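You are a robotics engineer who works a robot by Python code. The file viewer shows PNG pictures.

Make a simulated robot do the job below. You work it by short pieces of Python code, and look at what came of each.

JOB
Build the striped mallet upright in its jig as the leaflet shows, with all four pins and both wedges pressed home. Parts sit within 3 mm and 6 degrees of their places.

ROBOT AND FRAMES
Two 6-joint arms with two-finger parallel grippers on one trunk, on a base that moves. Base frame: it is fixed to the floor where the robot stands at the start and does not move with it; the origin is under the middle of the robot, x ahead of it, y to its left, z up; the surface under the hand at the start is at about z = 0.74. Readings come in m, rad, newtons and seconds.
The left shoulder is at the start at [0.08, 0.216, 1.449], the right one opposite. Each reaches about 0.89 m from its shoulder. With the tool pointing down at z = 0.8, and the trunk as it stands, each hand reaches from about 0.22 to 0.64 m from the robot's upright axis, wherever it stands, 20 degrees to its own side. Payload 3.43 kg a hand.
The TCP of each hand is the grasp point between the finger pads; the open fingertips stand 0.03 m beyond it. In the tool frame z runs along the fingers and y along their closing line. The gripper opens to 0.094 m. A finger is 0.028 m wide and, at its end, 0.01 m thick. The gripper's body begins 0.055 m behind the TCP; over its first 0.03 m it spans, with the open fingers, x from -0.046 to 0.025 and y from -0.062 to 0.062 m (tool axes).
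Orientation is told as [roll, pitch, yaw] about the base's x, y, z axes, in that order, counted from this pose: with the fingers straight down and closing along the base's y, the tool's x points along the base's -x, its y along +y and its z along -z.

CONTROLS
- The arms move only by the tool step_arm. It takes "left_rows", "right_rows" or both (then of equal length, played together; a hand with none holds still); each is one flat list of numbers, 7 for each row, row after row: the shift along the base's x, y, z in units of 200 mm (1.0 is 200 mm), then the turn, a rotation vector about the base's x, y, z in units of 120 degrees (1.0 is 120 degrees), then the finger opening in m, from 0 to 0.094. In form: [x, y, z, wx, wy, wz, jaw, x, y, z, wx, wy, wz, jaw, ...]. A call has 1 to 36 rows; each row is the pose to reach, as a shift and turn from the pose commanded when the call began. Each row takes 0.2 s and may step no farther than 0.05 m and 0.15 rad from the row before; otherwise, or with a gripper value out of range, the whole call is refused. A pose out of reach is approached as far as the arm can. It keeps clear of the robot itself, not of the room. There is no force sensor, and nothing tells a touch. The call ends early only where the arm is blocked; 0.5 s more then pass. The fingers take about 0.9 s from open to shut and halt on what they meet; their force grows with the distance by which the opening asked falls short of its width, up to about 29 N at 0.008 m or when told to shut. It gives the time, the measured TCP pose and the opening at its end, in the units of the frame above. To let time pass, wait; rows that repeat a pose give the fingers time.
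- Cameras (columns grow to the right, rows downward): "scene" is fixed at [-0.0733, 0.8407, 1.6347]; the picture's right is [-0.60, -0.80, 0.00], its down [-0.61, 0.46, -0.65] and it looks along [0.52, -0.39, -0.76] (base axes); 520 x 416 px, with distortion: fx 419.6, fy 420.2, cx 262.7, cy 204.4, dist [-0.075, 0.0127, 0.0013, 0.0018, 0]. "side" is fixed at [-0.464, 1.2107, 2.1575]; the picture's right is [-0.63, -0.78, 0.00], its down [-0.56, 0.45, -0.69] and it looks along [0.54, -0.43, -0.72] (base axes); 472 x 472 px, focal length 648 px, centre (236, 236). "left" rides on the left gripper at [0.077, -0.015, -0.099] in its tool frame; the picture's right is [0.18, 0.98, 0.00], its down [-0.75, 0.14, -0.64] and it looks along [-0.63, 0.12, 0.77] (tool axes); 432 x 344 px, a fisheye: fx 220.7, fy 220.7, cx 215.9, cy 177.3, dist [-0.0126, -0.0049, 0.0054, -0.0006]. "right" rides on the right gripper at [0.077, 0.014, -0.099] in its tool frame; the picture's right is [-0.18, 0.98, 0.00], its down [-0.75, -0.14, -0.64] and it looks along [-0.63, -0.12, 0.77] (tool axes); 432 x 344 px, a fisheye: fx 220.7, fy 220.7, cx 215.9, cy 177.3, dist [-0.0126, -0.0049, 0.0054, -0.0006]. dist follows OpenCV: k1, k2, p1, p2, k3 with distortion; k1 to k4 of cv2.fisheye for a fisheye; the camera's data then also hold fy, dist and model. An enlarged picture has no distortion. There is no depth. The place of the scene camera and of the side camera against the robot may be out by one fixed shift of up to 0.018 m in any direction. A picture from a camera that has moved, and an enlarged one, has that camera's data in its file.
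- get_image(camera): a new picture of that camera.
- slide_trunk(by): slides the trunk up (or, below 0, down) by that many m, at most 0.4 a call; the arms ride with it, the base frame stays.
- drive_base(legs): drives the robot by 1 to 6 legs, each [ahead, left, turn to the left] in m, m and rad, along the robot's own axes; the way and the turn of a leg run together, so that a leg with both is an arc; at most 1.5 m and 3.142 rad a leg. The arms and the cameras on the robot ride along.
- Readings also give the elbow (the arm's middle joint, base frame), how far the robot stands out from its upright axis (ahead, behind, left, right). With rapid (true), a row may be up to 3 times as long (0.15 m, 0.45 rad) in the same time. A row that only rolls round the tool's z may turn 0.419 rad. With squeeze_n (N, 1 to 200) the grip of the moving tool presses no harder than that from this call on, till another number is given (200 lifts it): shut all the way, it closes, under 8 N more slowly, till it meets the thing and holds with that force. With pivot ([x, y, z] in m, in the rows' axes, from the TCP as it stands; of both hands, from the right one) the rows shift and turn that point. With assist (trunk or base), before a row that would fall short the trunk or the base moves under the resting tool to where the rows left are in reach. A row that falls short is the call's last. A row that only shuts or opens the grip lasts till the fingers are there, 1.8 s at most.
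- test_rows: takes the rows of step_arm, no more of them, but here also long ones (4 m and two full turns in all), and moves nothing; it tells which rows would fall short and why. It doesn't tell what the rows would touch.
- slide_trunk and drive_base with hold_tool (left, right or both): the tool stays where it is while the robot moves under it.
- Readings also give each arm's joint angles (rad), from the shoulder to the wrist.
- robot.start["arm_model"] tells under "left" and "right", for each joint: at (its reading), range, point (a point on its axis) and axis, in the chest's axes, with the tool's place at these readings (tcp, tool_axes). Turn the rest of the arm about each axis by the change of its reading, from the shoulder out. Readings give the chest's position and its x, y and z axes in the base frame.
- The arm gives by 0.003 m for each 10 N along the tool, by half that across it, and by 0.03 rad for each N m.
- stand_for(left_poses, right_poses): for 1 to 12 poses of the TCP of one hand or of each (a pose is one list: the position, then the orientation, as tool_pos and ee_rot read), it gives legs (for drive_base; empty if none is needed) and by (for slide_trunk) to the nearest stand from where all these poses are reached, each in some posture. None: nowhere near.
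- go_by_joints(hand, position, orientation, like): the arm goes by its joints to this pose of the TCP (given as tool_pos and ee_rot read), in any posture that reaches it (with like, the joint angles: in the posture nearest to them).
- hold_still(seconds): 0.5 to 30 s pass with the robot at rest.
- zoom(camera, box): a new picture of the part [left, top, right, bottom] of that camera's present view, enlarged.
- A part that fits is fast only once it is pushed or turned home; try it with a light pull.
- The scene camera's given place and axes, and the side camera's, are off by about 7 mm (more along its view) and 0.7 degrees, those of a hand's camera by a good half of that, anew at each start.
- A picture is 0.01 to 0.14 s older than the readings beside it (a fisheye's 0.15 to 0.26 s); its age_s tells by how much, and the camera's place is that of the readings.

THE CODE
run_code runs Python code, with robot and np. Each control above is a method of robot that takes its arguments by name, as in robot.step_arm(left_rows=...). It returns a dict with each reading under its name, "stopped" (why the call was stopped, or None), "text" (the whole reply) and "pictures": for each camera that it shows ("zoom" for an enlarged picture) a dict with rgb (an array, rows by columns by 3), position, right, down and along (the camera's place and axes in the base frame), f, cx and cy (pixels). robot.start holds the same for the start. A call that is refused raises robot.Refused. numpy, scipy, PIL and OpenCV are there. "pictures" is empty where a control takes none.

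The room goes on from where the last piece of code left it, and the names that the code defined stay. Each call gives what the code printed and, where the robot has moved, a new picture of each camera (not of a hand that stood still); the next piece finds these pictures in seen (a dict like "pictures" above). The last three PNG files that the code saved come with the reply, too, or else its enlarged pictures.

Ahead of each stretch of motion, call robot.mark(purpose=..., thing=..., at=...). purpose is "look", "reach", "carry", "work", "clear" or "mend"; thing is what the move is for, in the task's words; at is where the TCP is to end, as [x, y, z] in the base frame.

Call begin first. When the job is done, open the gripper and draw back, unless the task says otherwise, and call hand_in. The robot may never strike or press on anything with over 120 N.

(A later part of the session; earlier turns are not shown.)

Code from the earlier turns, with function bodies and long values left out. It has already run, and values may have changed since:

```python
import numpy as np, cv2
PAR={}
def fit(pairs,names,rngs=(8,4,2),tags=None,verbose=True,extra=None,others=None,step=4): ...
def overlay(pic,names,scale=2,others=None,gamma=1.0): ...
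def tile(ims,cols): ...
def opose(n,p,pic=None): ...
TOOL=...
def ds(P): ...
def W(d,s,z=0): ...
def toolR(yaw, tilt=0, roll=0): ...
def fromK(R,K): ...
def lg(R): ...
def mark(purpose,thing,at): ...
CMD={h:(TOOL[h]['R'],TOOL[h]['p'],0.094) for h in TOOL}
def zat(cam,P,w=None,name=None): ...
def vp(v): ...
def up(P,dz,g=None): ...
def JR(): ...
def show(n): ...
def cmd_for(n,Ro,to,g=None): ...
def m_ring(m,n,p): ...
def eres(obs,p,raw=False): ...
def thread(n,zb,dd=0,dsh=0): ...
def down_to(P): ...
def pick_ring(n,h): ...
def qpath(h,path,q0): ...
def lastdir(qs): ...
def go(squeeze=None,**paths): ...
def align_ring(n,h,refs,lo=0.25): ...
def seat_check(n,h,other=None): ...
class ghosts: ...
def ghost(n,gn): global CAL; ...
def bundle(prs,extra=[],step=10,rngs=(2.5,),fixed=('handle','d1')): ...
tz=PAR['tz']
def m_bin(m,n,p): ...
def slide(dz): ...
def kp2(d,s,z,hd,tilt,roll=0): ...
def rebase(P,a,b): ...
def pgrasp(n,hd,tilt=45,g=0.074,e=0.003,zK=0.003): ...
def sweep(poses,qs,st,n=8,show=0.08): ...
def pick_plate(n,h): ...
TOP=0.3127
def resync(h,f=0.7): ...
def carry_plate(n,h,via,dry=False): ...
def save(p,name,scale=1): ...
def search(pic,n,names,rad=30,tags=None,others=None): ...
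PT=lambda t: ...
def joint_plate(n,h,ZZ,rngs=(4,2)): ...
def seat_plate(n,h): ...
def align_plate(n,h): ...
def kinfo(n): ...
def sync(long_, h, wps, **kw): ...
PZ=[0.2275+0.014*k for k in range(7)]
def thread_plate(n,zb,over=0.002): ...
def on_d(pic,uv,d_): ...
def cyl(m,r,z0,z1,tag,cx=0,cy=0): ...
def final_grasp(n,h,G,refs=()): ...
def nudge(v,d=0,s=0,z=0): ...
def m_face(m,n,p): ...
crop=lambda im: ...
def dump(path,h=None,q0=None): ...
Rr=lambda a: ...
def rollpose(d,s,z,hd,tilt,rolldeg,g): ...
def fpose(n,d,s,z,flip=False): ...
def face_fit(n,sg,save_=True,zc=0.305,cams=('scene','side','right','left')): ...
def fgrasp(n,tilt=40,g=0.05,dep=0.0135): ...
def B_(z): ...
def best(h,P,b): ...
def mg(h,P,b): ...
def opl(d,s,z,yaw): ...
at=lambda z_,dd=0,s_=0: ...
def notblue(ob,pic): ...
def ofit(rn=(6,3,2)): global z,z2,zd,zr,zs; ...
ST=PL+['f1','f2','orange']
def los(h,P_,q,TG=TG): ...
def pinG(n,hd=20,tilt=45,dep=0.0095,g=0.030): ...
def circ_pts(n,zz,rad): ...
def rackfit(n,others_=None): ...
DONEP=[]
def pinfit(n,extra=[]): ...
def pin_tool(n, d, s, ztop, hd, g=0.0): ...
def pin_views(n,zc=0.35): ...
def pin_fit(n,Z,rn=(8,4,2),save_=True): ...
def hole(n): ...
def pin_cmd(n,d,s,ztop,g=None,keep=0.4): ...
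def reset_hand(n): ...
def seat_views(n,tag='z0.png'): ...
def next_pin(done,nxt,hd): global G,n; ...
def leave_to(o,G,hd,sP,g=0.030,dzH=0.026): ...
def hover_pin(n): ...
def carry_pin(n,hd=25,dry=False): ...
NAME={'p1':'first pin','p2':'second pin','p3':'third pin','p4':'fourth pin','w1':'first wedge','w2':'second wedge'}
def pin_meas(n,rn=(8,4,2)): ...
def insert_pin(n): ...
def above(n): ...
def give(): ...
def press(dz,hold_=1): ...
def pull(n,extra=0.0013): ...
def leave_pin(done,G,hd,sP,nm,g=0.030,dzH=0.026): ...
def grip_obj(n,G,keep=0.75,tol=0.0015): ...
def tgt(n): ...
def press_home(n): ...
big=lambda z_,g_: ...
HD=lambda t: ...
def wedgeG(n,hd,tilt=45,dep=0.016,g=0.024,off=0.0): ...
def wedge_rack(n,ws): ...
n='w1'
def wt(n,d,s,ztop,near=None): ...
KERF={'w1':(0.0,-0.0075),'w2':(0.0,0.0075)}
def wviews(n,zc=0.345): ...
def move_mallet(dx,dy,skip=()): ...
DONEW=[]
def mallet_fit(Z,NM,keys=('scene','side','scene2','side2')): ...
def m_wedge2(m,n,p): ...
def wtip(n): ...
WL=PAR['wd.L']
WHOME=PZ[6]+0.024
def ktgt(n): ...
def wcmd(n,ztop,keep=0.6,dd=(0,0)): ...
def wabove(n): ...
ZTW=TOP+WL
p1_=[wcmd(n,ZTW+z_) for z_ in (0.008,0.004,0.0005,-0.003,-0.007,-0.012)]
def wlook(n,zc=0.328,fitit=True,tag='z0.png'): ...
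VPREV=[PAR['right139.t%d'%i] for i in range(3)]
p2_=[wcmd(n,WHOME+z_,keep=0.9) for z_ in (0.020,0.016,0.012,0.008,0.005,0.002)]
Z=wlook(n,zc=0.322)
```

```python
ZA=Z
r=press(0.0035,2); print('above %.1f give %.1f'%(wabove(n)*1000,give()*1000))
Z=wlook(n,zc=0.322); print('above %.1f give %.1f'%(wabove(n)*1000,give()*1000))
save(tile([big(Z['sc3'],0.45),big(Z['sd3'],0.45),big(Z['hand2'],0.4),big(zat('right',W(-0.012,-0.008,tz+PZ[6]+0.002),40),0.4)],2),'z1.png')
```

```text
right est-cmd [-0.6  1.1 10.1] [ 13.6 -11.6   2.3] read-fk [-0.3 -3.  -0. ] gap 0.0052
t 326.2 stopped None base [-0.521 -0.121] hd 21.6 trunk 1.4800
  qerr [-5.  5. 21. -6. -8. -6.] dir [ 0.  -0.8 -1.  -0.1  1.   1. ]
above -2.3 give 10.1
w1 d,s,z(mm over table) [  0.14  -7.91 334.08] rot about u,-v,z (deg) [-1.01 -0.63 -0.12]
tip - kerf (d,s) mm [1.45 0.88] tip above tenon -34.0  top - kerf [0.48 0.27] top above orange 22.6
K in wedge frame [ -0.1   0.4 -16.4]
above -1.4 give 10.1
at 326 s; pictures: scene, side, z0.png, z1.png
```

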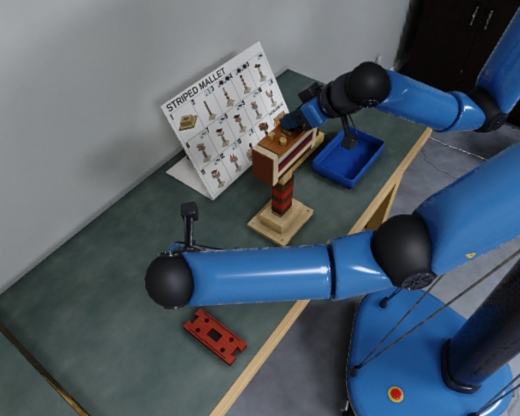

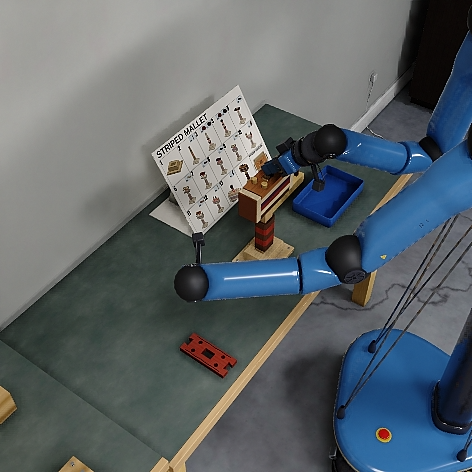

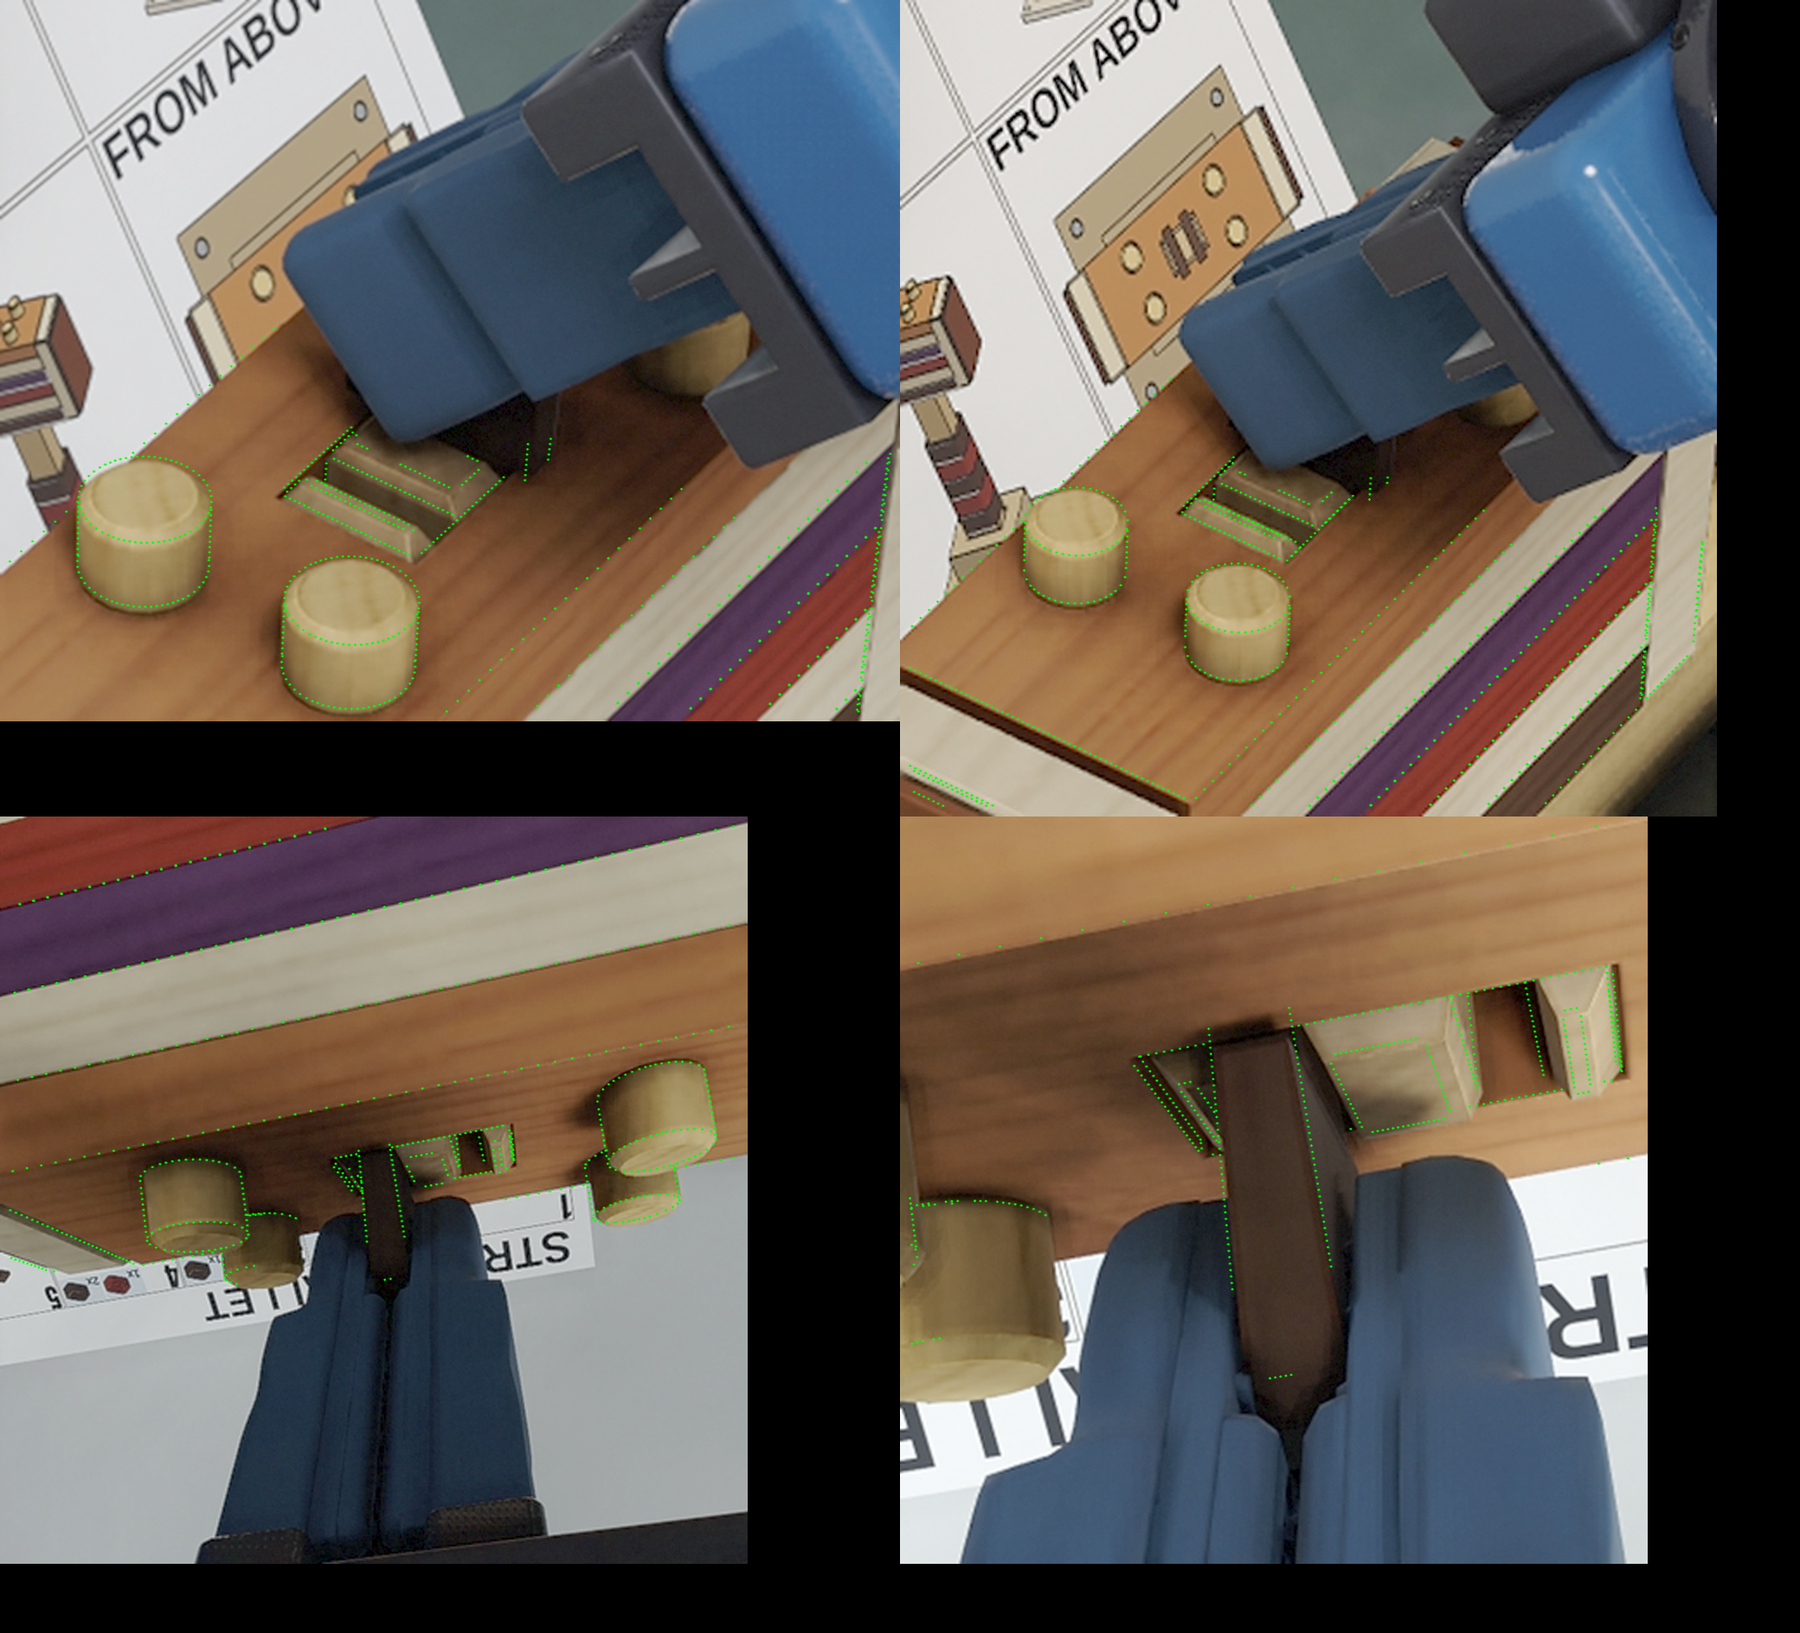

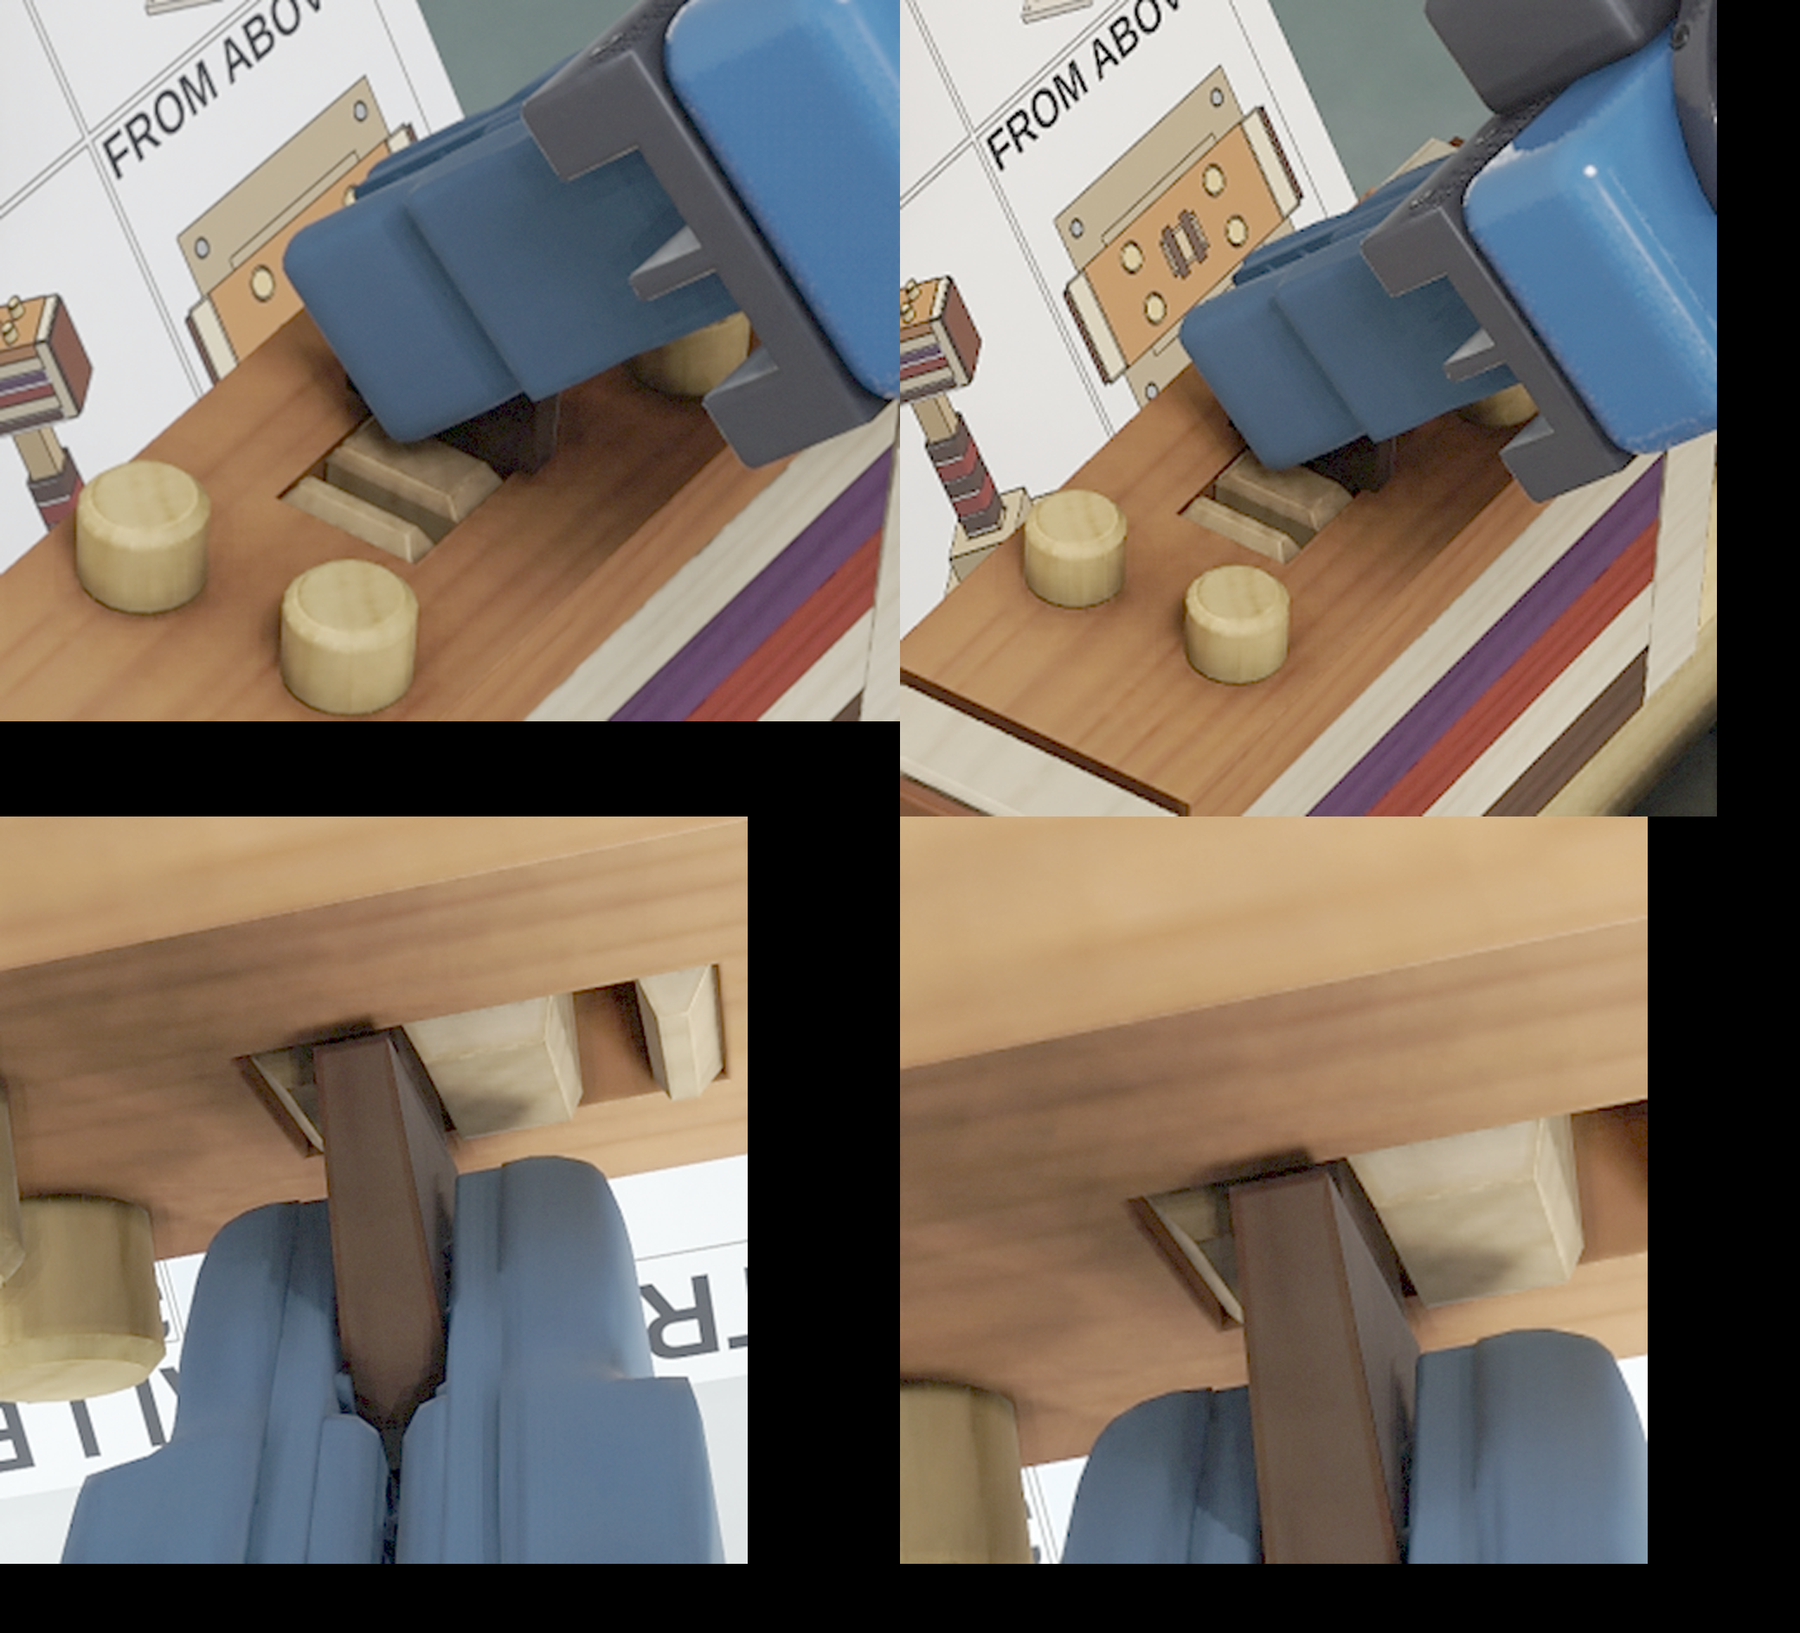

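```python
ZB=Z
c=CMD['right']; dz=give()+0.0028
r=go(right=[up(c,dz*0.45),up(c,dz*0.8),up(c,dz),up(c,dz),up(c,dz)]); print('pull %.1f: above %.1f give %.1f'%(dz*1000,wabove(n)*1000,give()*1000))
Z=wlook(n,zc=0.322); print('above %.1f give %.1f'%(wabove(n)*1000,give()*1000))
save(tile([big(Z['sc3'],0.45),big(Z['sd3'],0.45),big(Z['hand2'],0.4),big(zat('right',W(-0.012,-0.008,tz+PZ[6]+0.002),40),0.4)],2),'z0.png')
```

```text
right est-cmd [-0.1  0.7 -1.2] [1.7 0.8 2.1] read-fk [ 1.6 -0.4 -2.9] gap 0.0052
t 327.3 stopped None base [-0.521 -0.121] hd 21.6 trunk 1.4800
  qerr [-1. -0. -1.  2.  3.  2.] dir [-0.   1.   1.   0.3 -1.  -1. ]
pull 12.9: above -0.9 give -1.2
w1 d,s,z(mm over table) [ -0.34  -8.42 334.16] rot about u,-v,z (deg) [-0.14 -0.06 -0.1 ]
tip - kerf (d,s) mm [ 0.15 -0.18] tip above tenon -33.9  top - kerf [ 0.01 -0.24] top above orange 22.7
K in wedge frame [ -0.1   0.4 -16.4]
above -1.3 give -1.2
at 327 s; pictures: scene, side, z0.png
```

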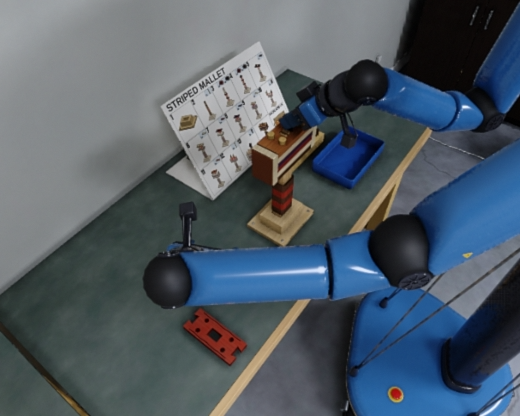

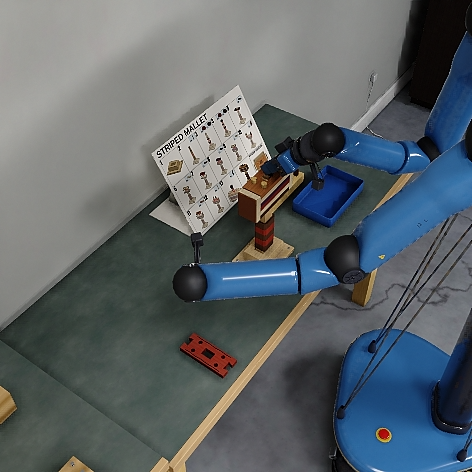

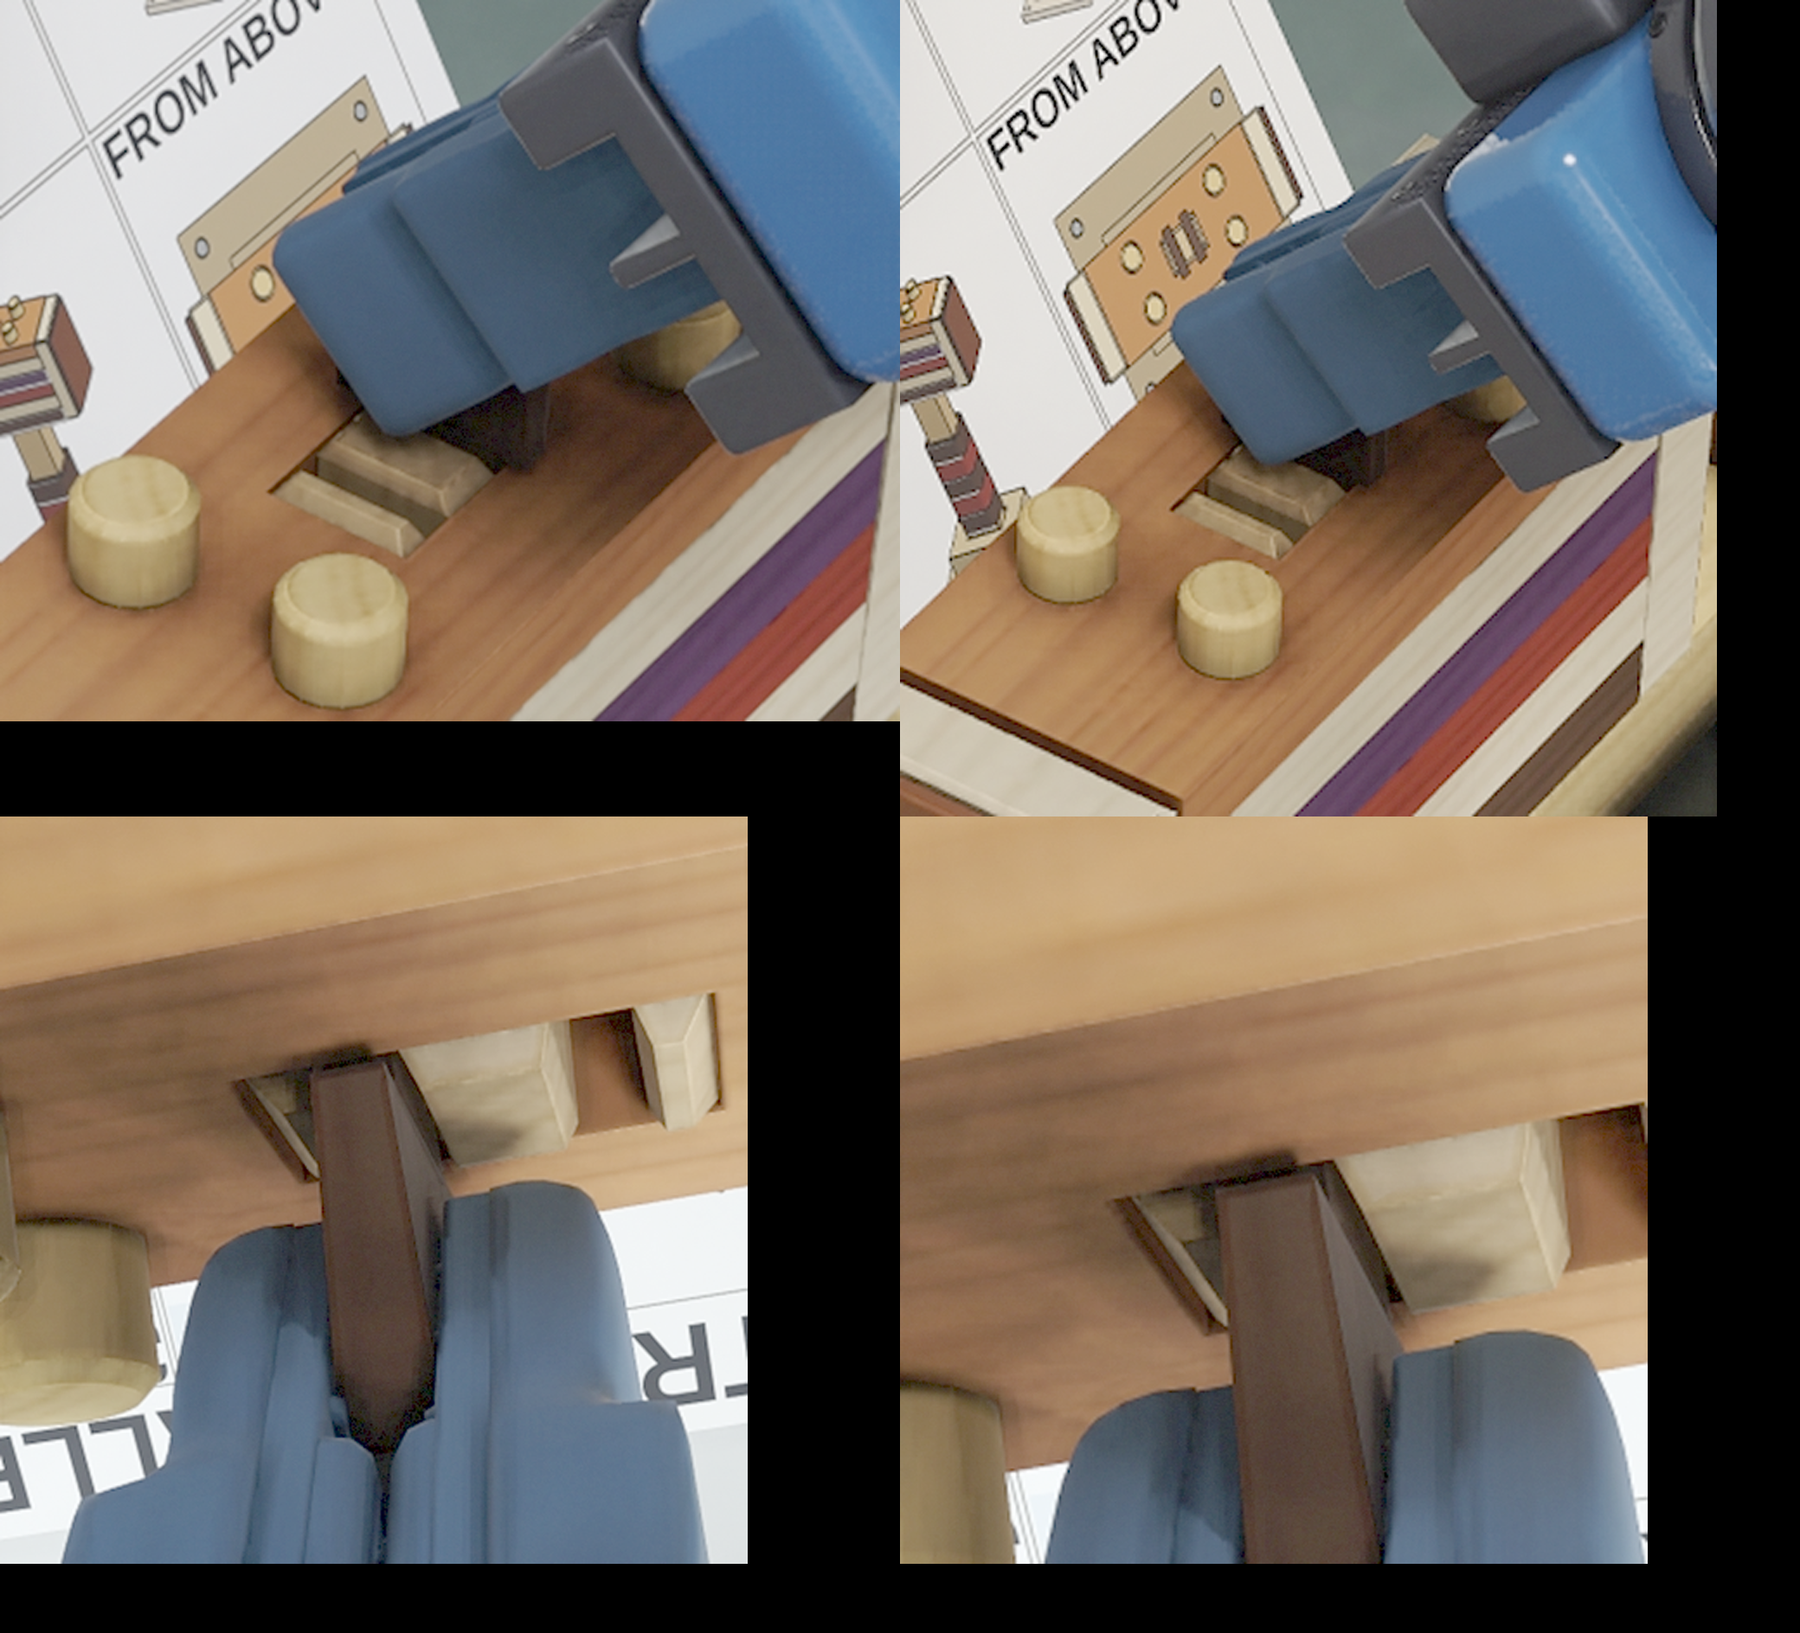

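```python
ZC=Z
c=CMD['right']; dz=0.002
r=go(right=[up(c,dz),up(c,dz),up(c,dz)]); print('above %.1f give %.1f'%(wabove(n)*1000,give()*1000))
Z=wlook(n,zc=0.322); print('above %.1f give %.1f'%(wabove(n)*1000,give()*1000))
save(tile([big(Z['sc3'],0.45),big(Z['sd3'],0.45),big(Z['hand2'],0.4),big(zat('right',W(-0.012,-0.008,tz+PZ[6]+0.002),40),0.4)],2),'z0.png')
```

```text
right est-cmd [-0.   1.2 -0.2] [ 2.2 -0.   2.9] read-fk [ 0.9 -1.  -2.3] gap 0.0052
t 328.0 stopped None base [-0.521 -0.121] hd 21.6 trunk 1.4800
  qerr [-1.  2. -1.  2.  3.  0.] dir [-0.   0.5  1.   0.  -1.  -0.9]
above 2.1 give -0.2
w1 d,s,z(mm over table) [  0.66  -8.05 336.97] rot about u,-v,z (deg) [ 0.03 -0.08 -0.06]
tip - kerf (d,s) mm [0.97 0.21] tip above tenon -31.1  top - kerf [1.   0.13] top above orange 25.5
K in wedge frame [ -0.1   0.4 -16.4]
above 1.5 give -0.2
at 328 s; pictures: scene, side, z0.png
```

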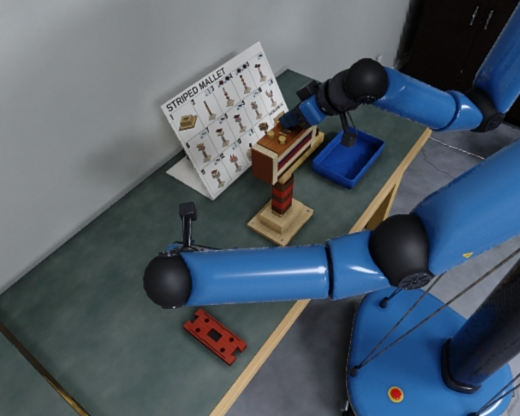

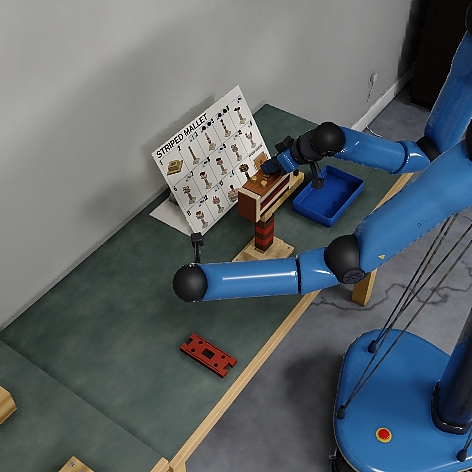

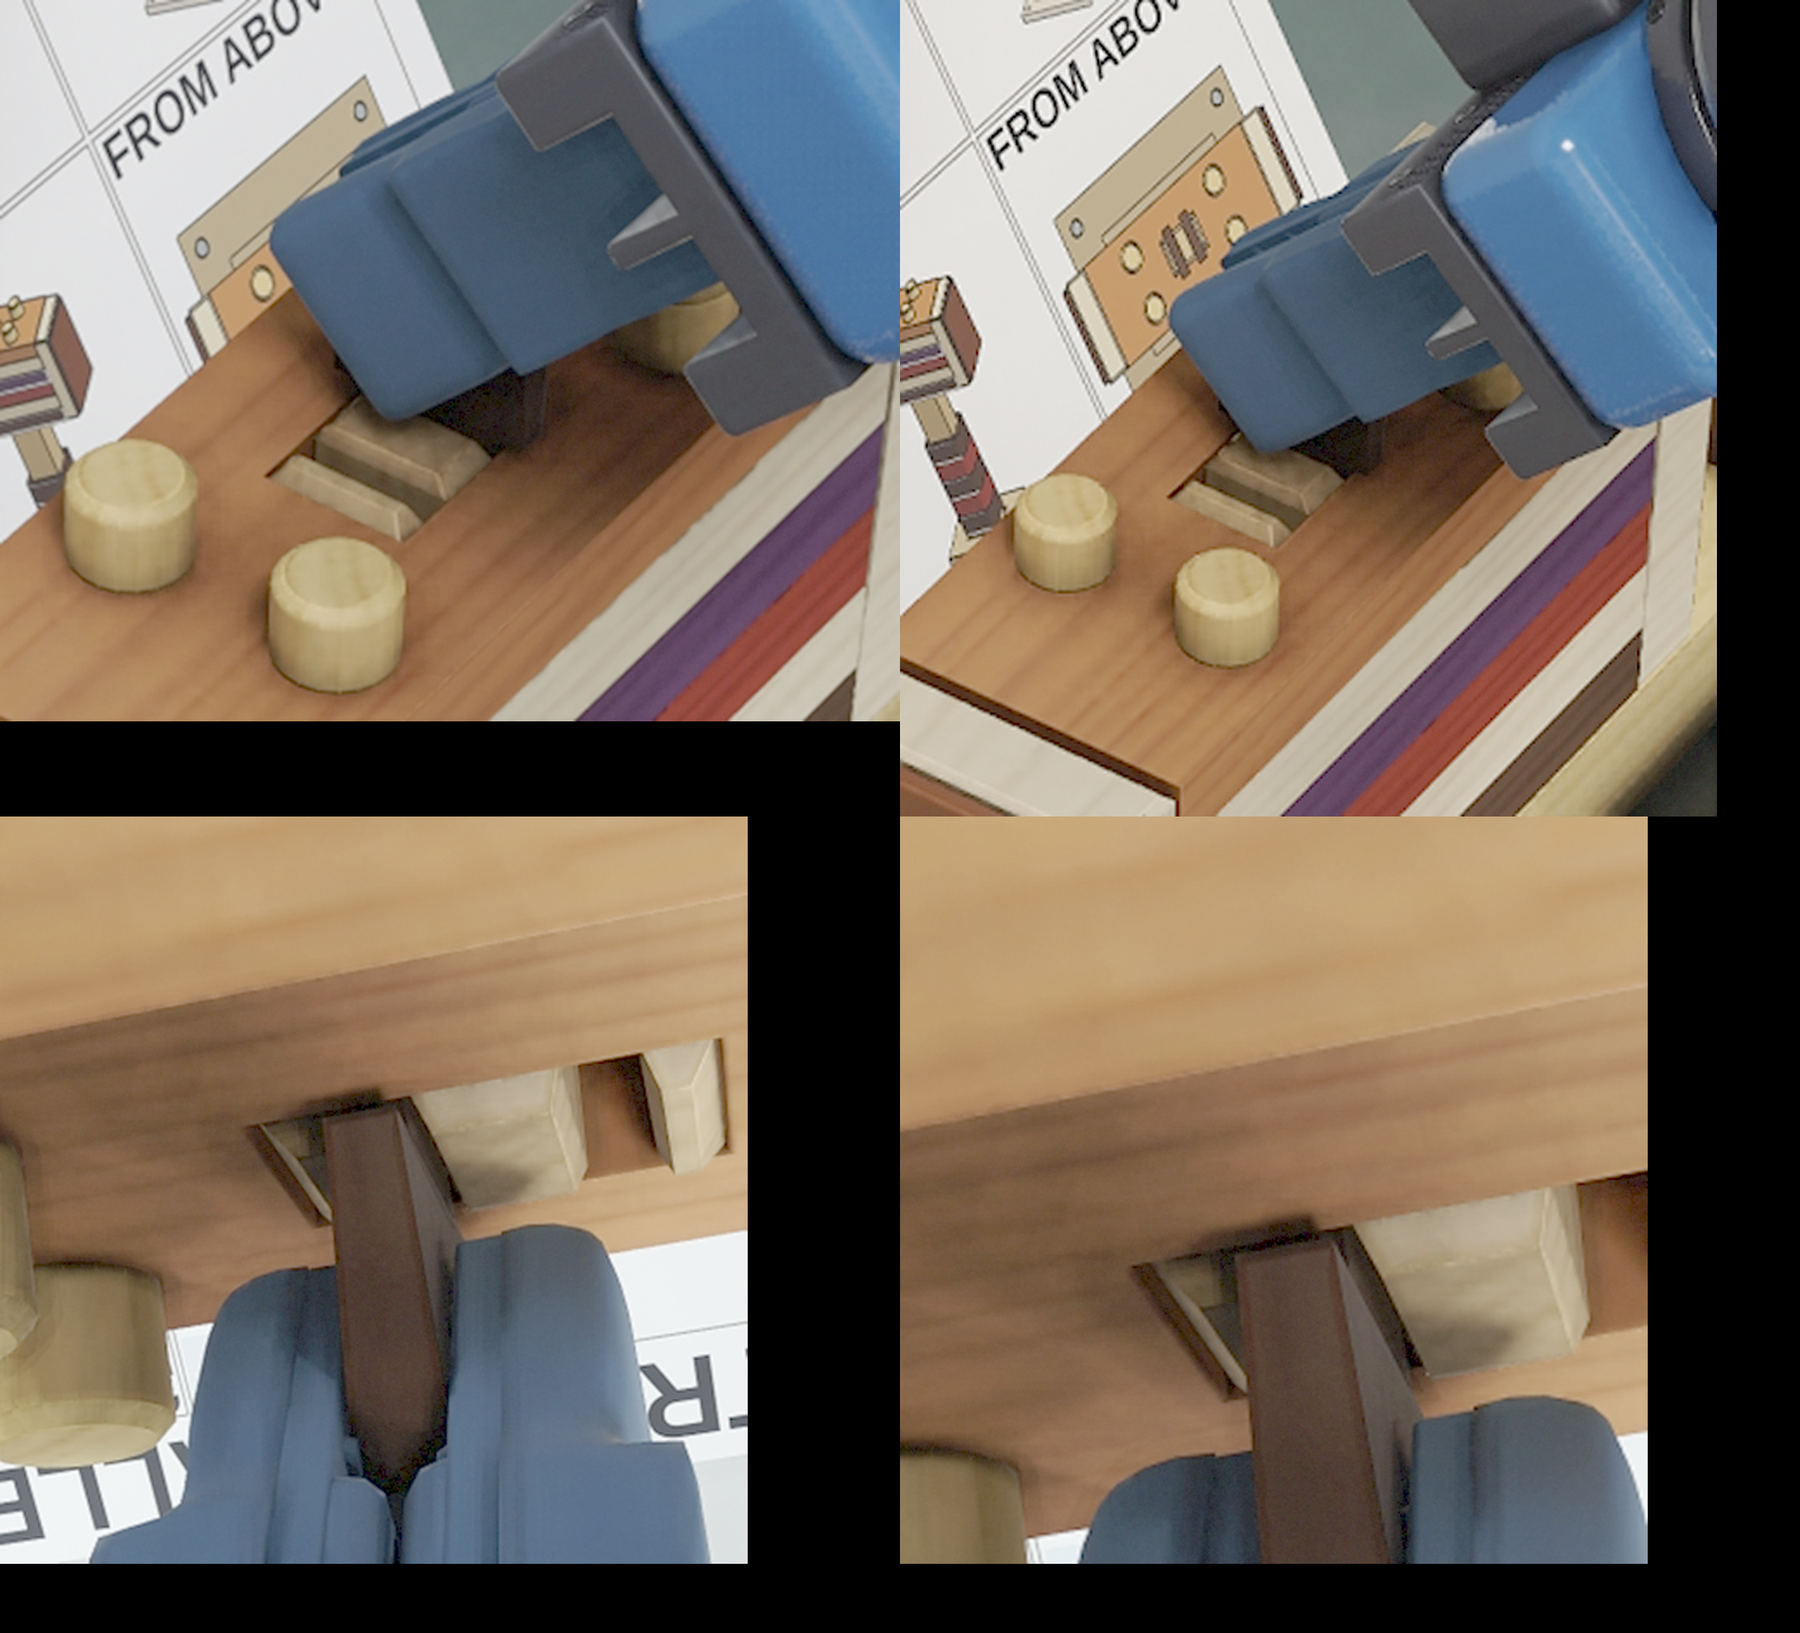

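```python
c=CMD['right']
r=go(right=[up(c,-0.002),up(c,-0.0045),up(c,-0.0065),up(c,-0.0065),up(c,-0.0065)]); print('above %.1f give %.1f'%(wabove(n)*1000,give()*1000))
zs=zat('scene',W(0,0,tz+0.30),80); zd=zat('side',W(0,0,tz+0.30),80); zj=zat('scene',W(0,0,tz+0.06),60); zj2=zat('side',W(0,0,tz+0.06),60)
NM=ST+['handle']+DONEP
save(tile([overlay(zs,NM,2,gamma=0.7),overlay(zd,NM,2,gamma=0.7),overlay(zj,['handle','jig'],2,gamma=0.7),overlay(zj2,['handle','jig'],2,gamma=0.7)],2),'z0.png')
WH=TOP+0.0243
for tilt in (35,45,55,62):
    for hd in (90,):
        Gr=wedgeG('w2',hd,tilt,0.011,0.045)
        Rr=toolR(hd,tilt); Tp=lambda z:(Rr,fromK(Rr,W(0,0.0075,tz+z-0.011)),0)
        print(tilt,[(z,mg('right',Gr,B_(z)),mg('right',Tp(WH-0.01),B_(z)),mg('right',Tp(WH+0.065),B_(z))) for z in (1.40,1.42,1.44,1.46,1.48)])
```

```text
right est-cmd [-0.4  0.6  2.4] [ 3.8 -3.7  2.2] read-fk [ 1.2 -0.9 -1.7] gap 0.0052
t 329.1 stopped None base [-0.521 -0.121] hd 21.6 trunk 1.4800
  qerr [-3.  1.  6. -2. -2. -2.] dir [-0.  -1.  -1.  -0.1  1.   1. ]
above -1.8 give 2.4
35 [(1.4, 0.41, 0.05, -0.12), (1.42, 0.49, 0.1, -0.08), (1.44, 0.35, 0.15, -0.03), (1.46, 0.09, 0.2, 0.01), (1.48, None, 0.25, 0.06)]
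45 [(1.4, 0.37, 0.18, 0.02), (1.42, 0.14, 0.22, 0.06), (1.44, None, 0.27, 0.1), (1.46, None, 0.31, 0.15), (1.48, None, 0.36, 0.19)]
55 [(1.4, None, 0.31, 0.17), (1.42, None, 0.34, 0.2), (1.44, None, 0.38, 0.24), (1.46, None, 0.42, 0.28), (1.48, None, 0.46, 0.32)]
62 [(1.4, None, 0.39, 0.27), (1.42, None, 0.42, 0.3), (1.44, None, 0.45, 0.33), (1.46, None, 0.49, 0.37), (1.48, None, 0.52, 0.4)]
at 329 s; pictures: scene, side, z0.png
```

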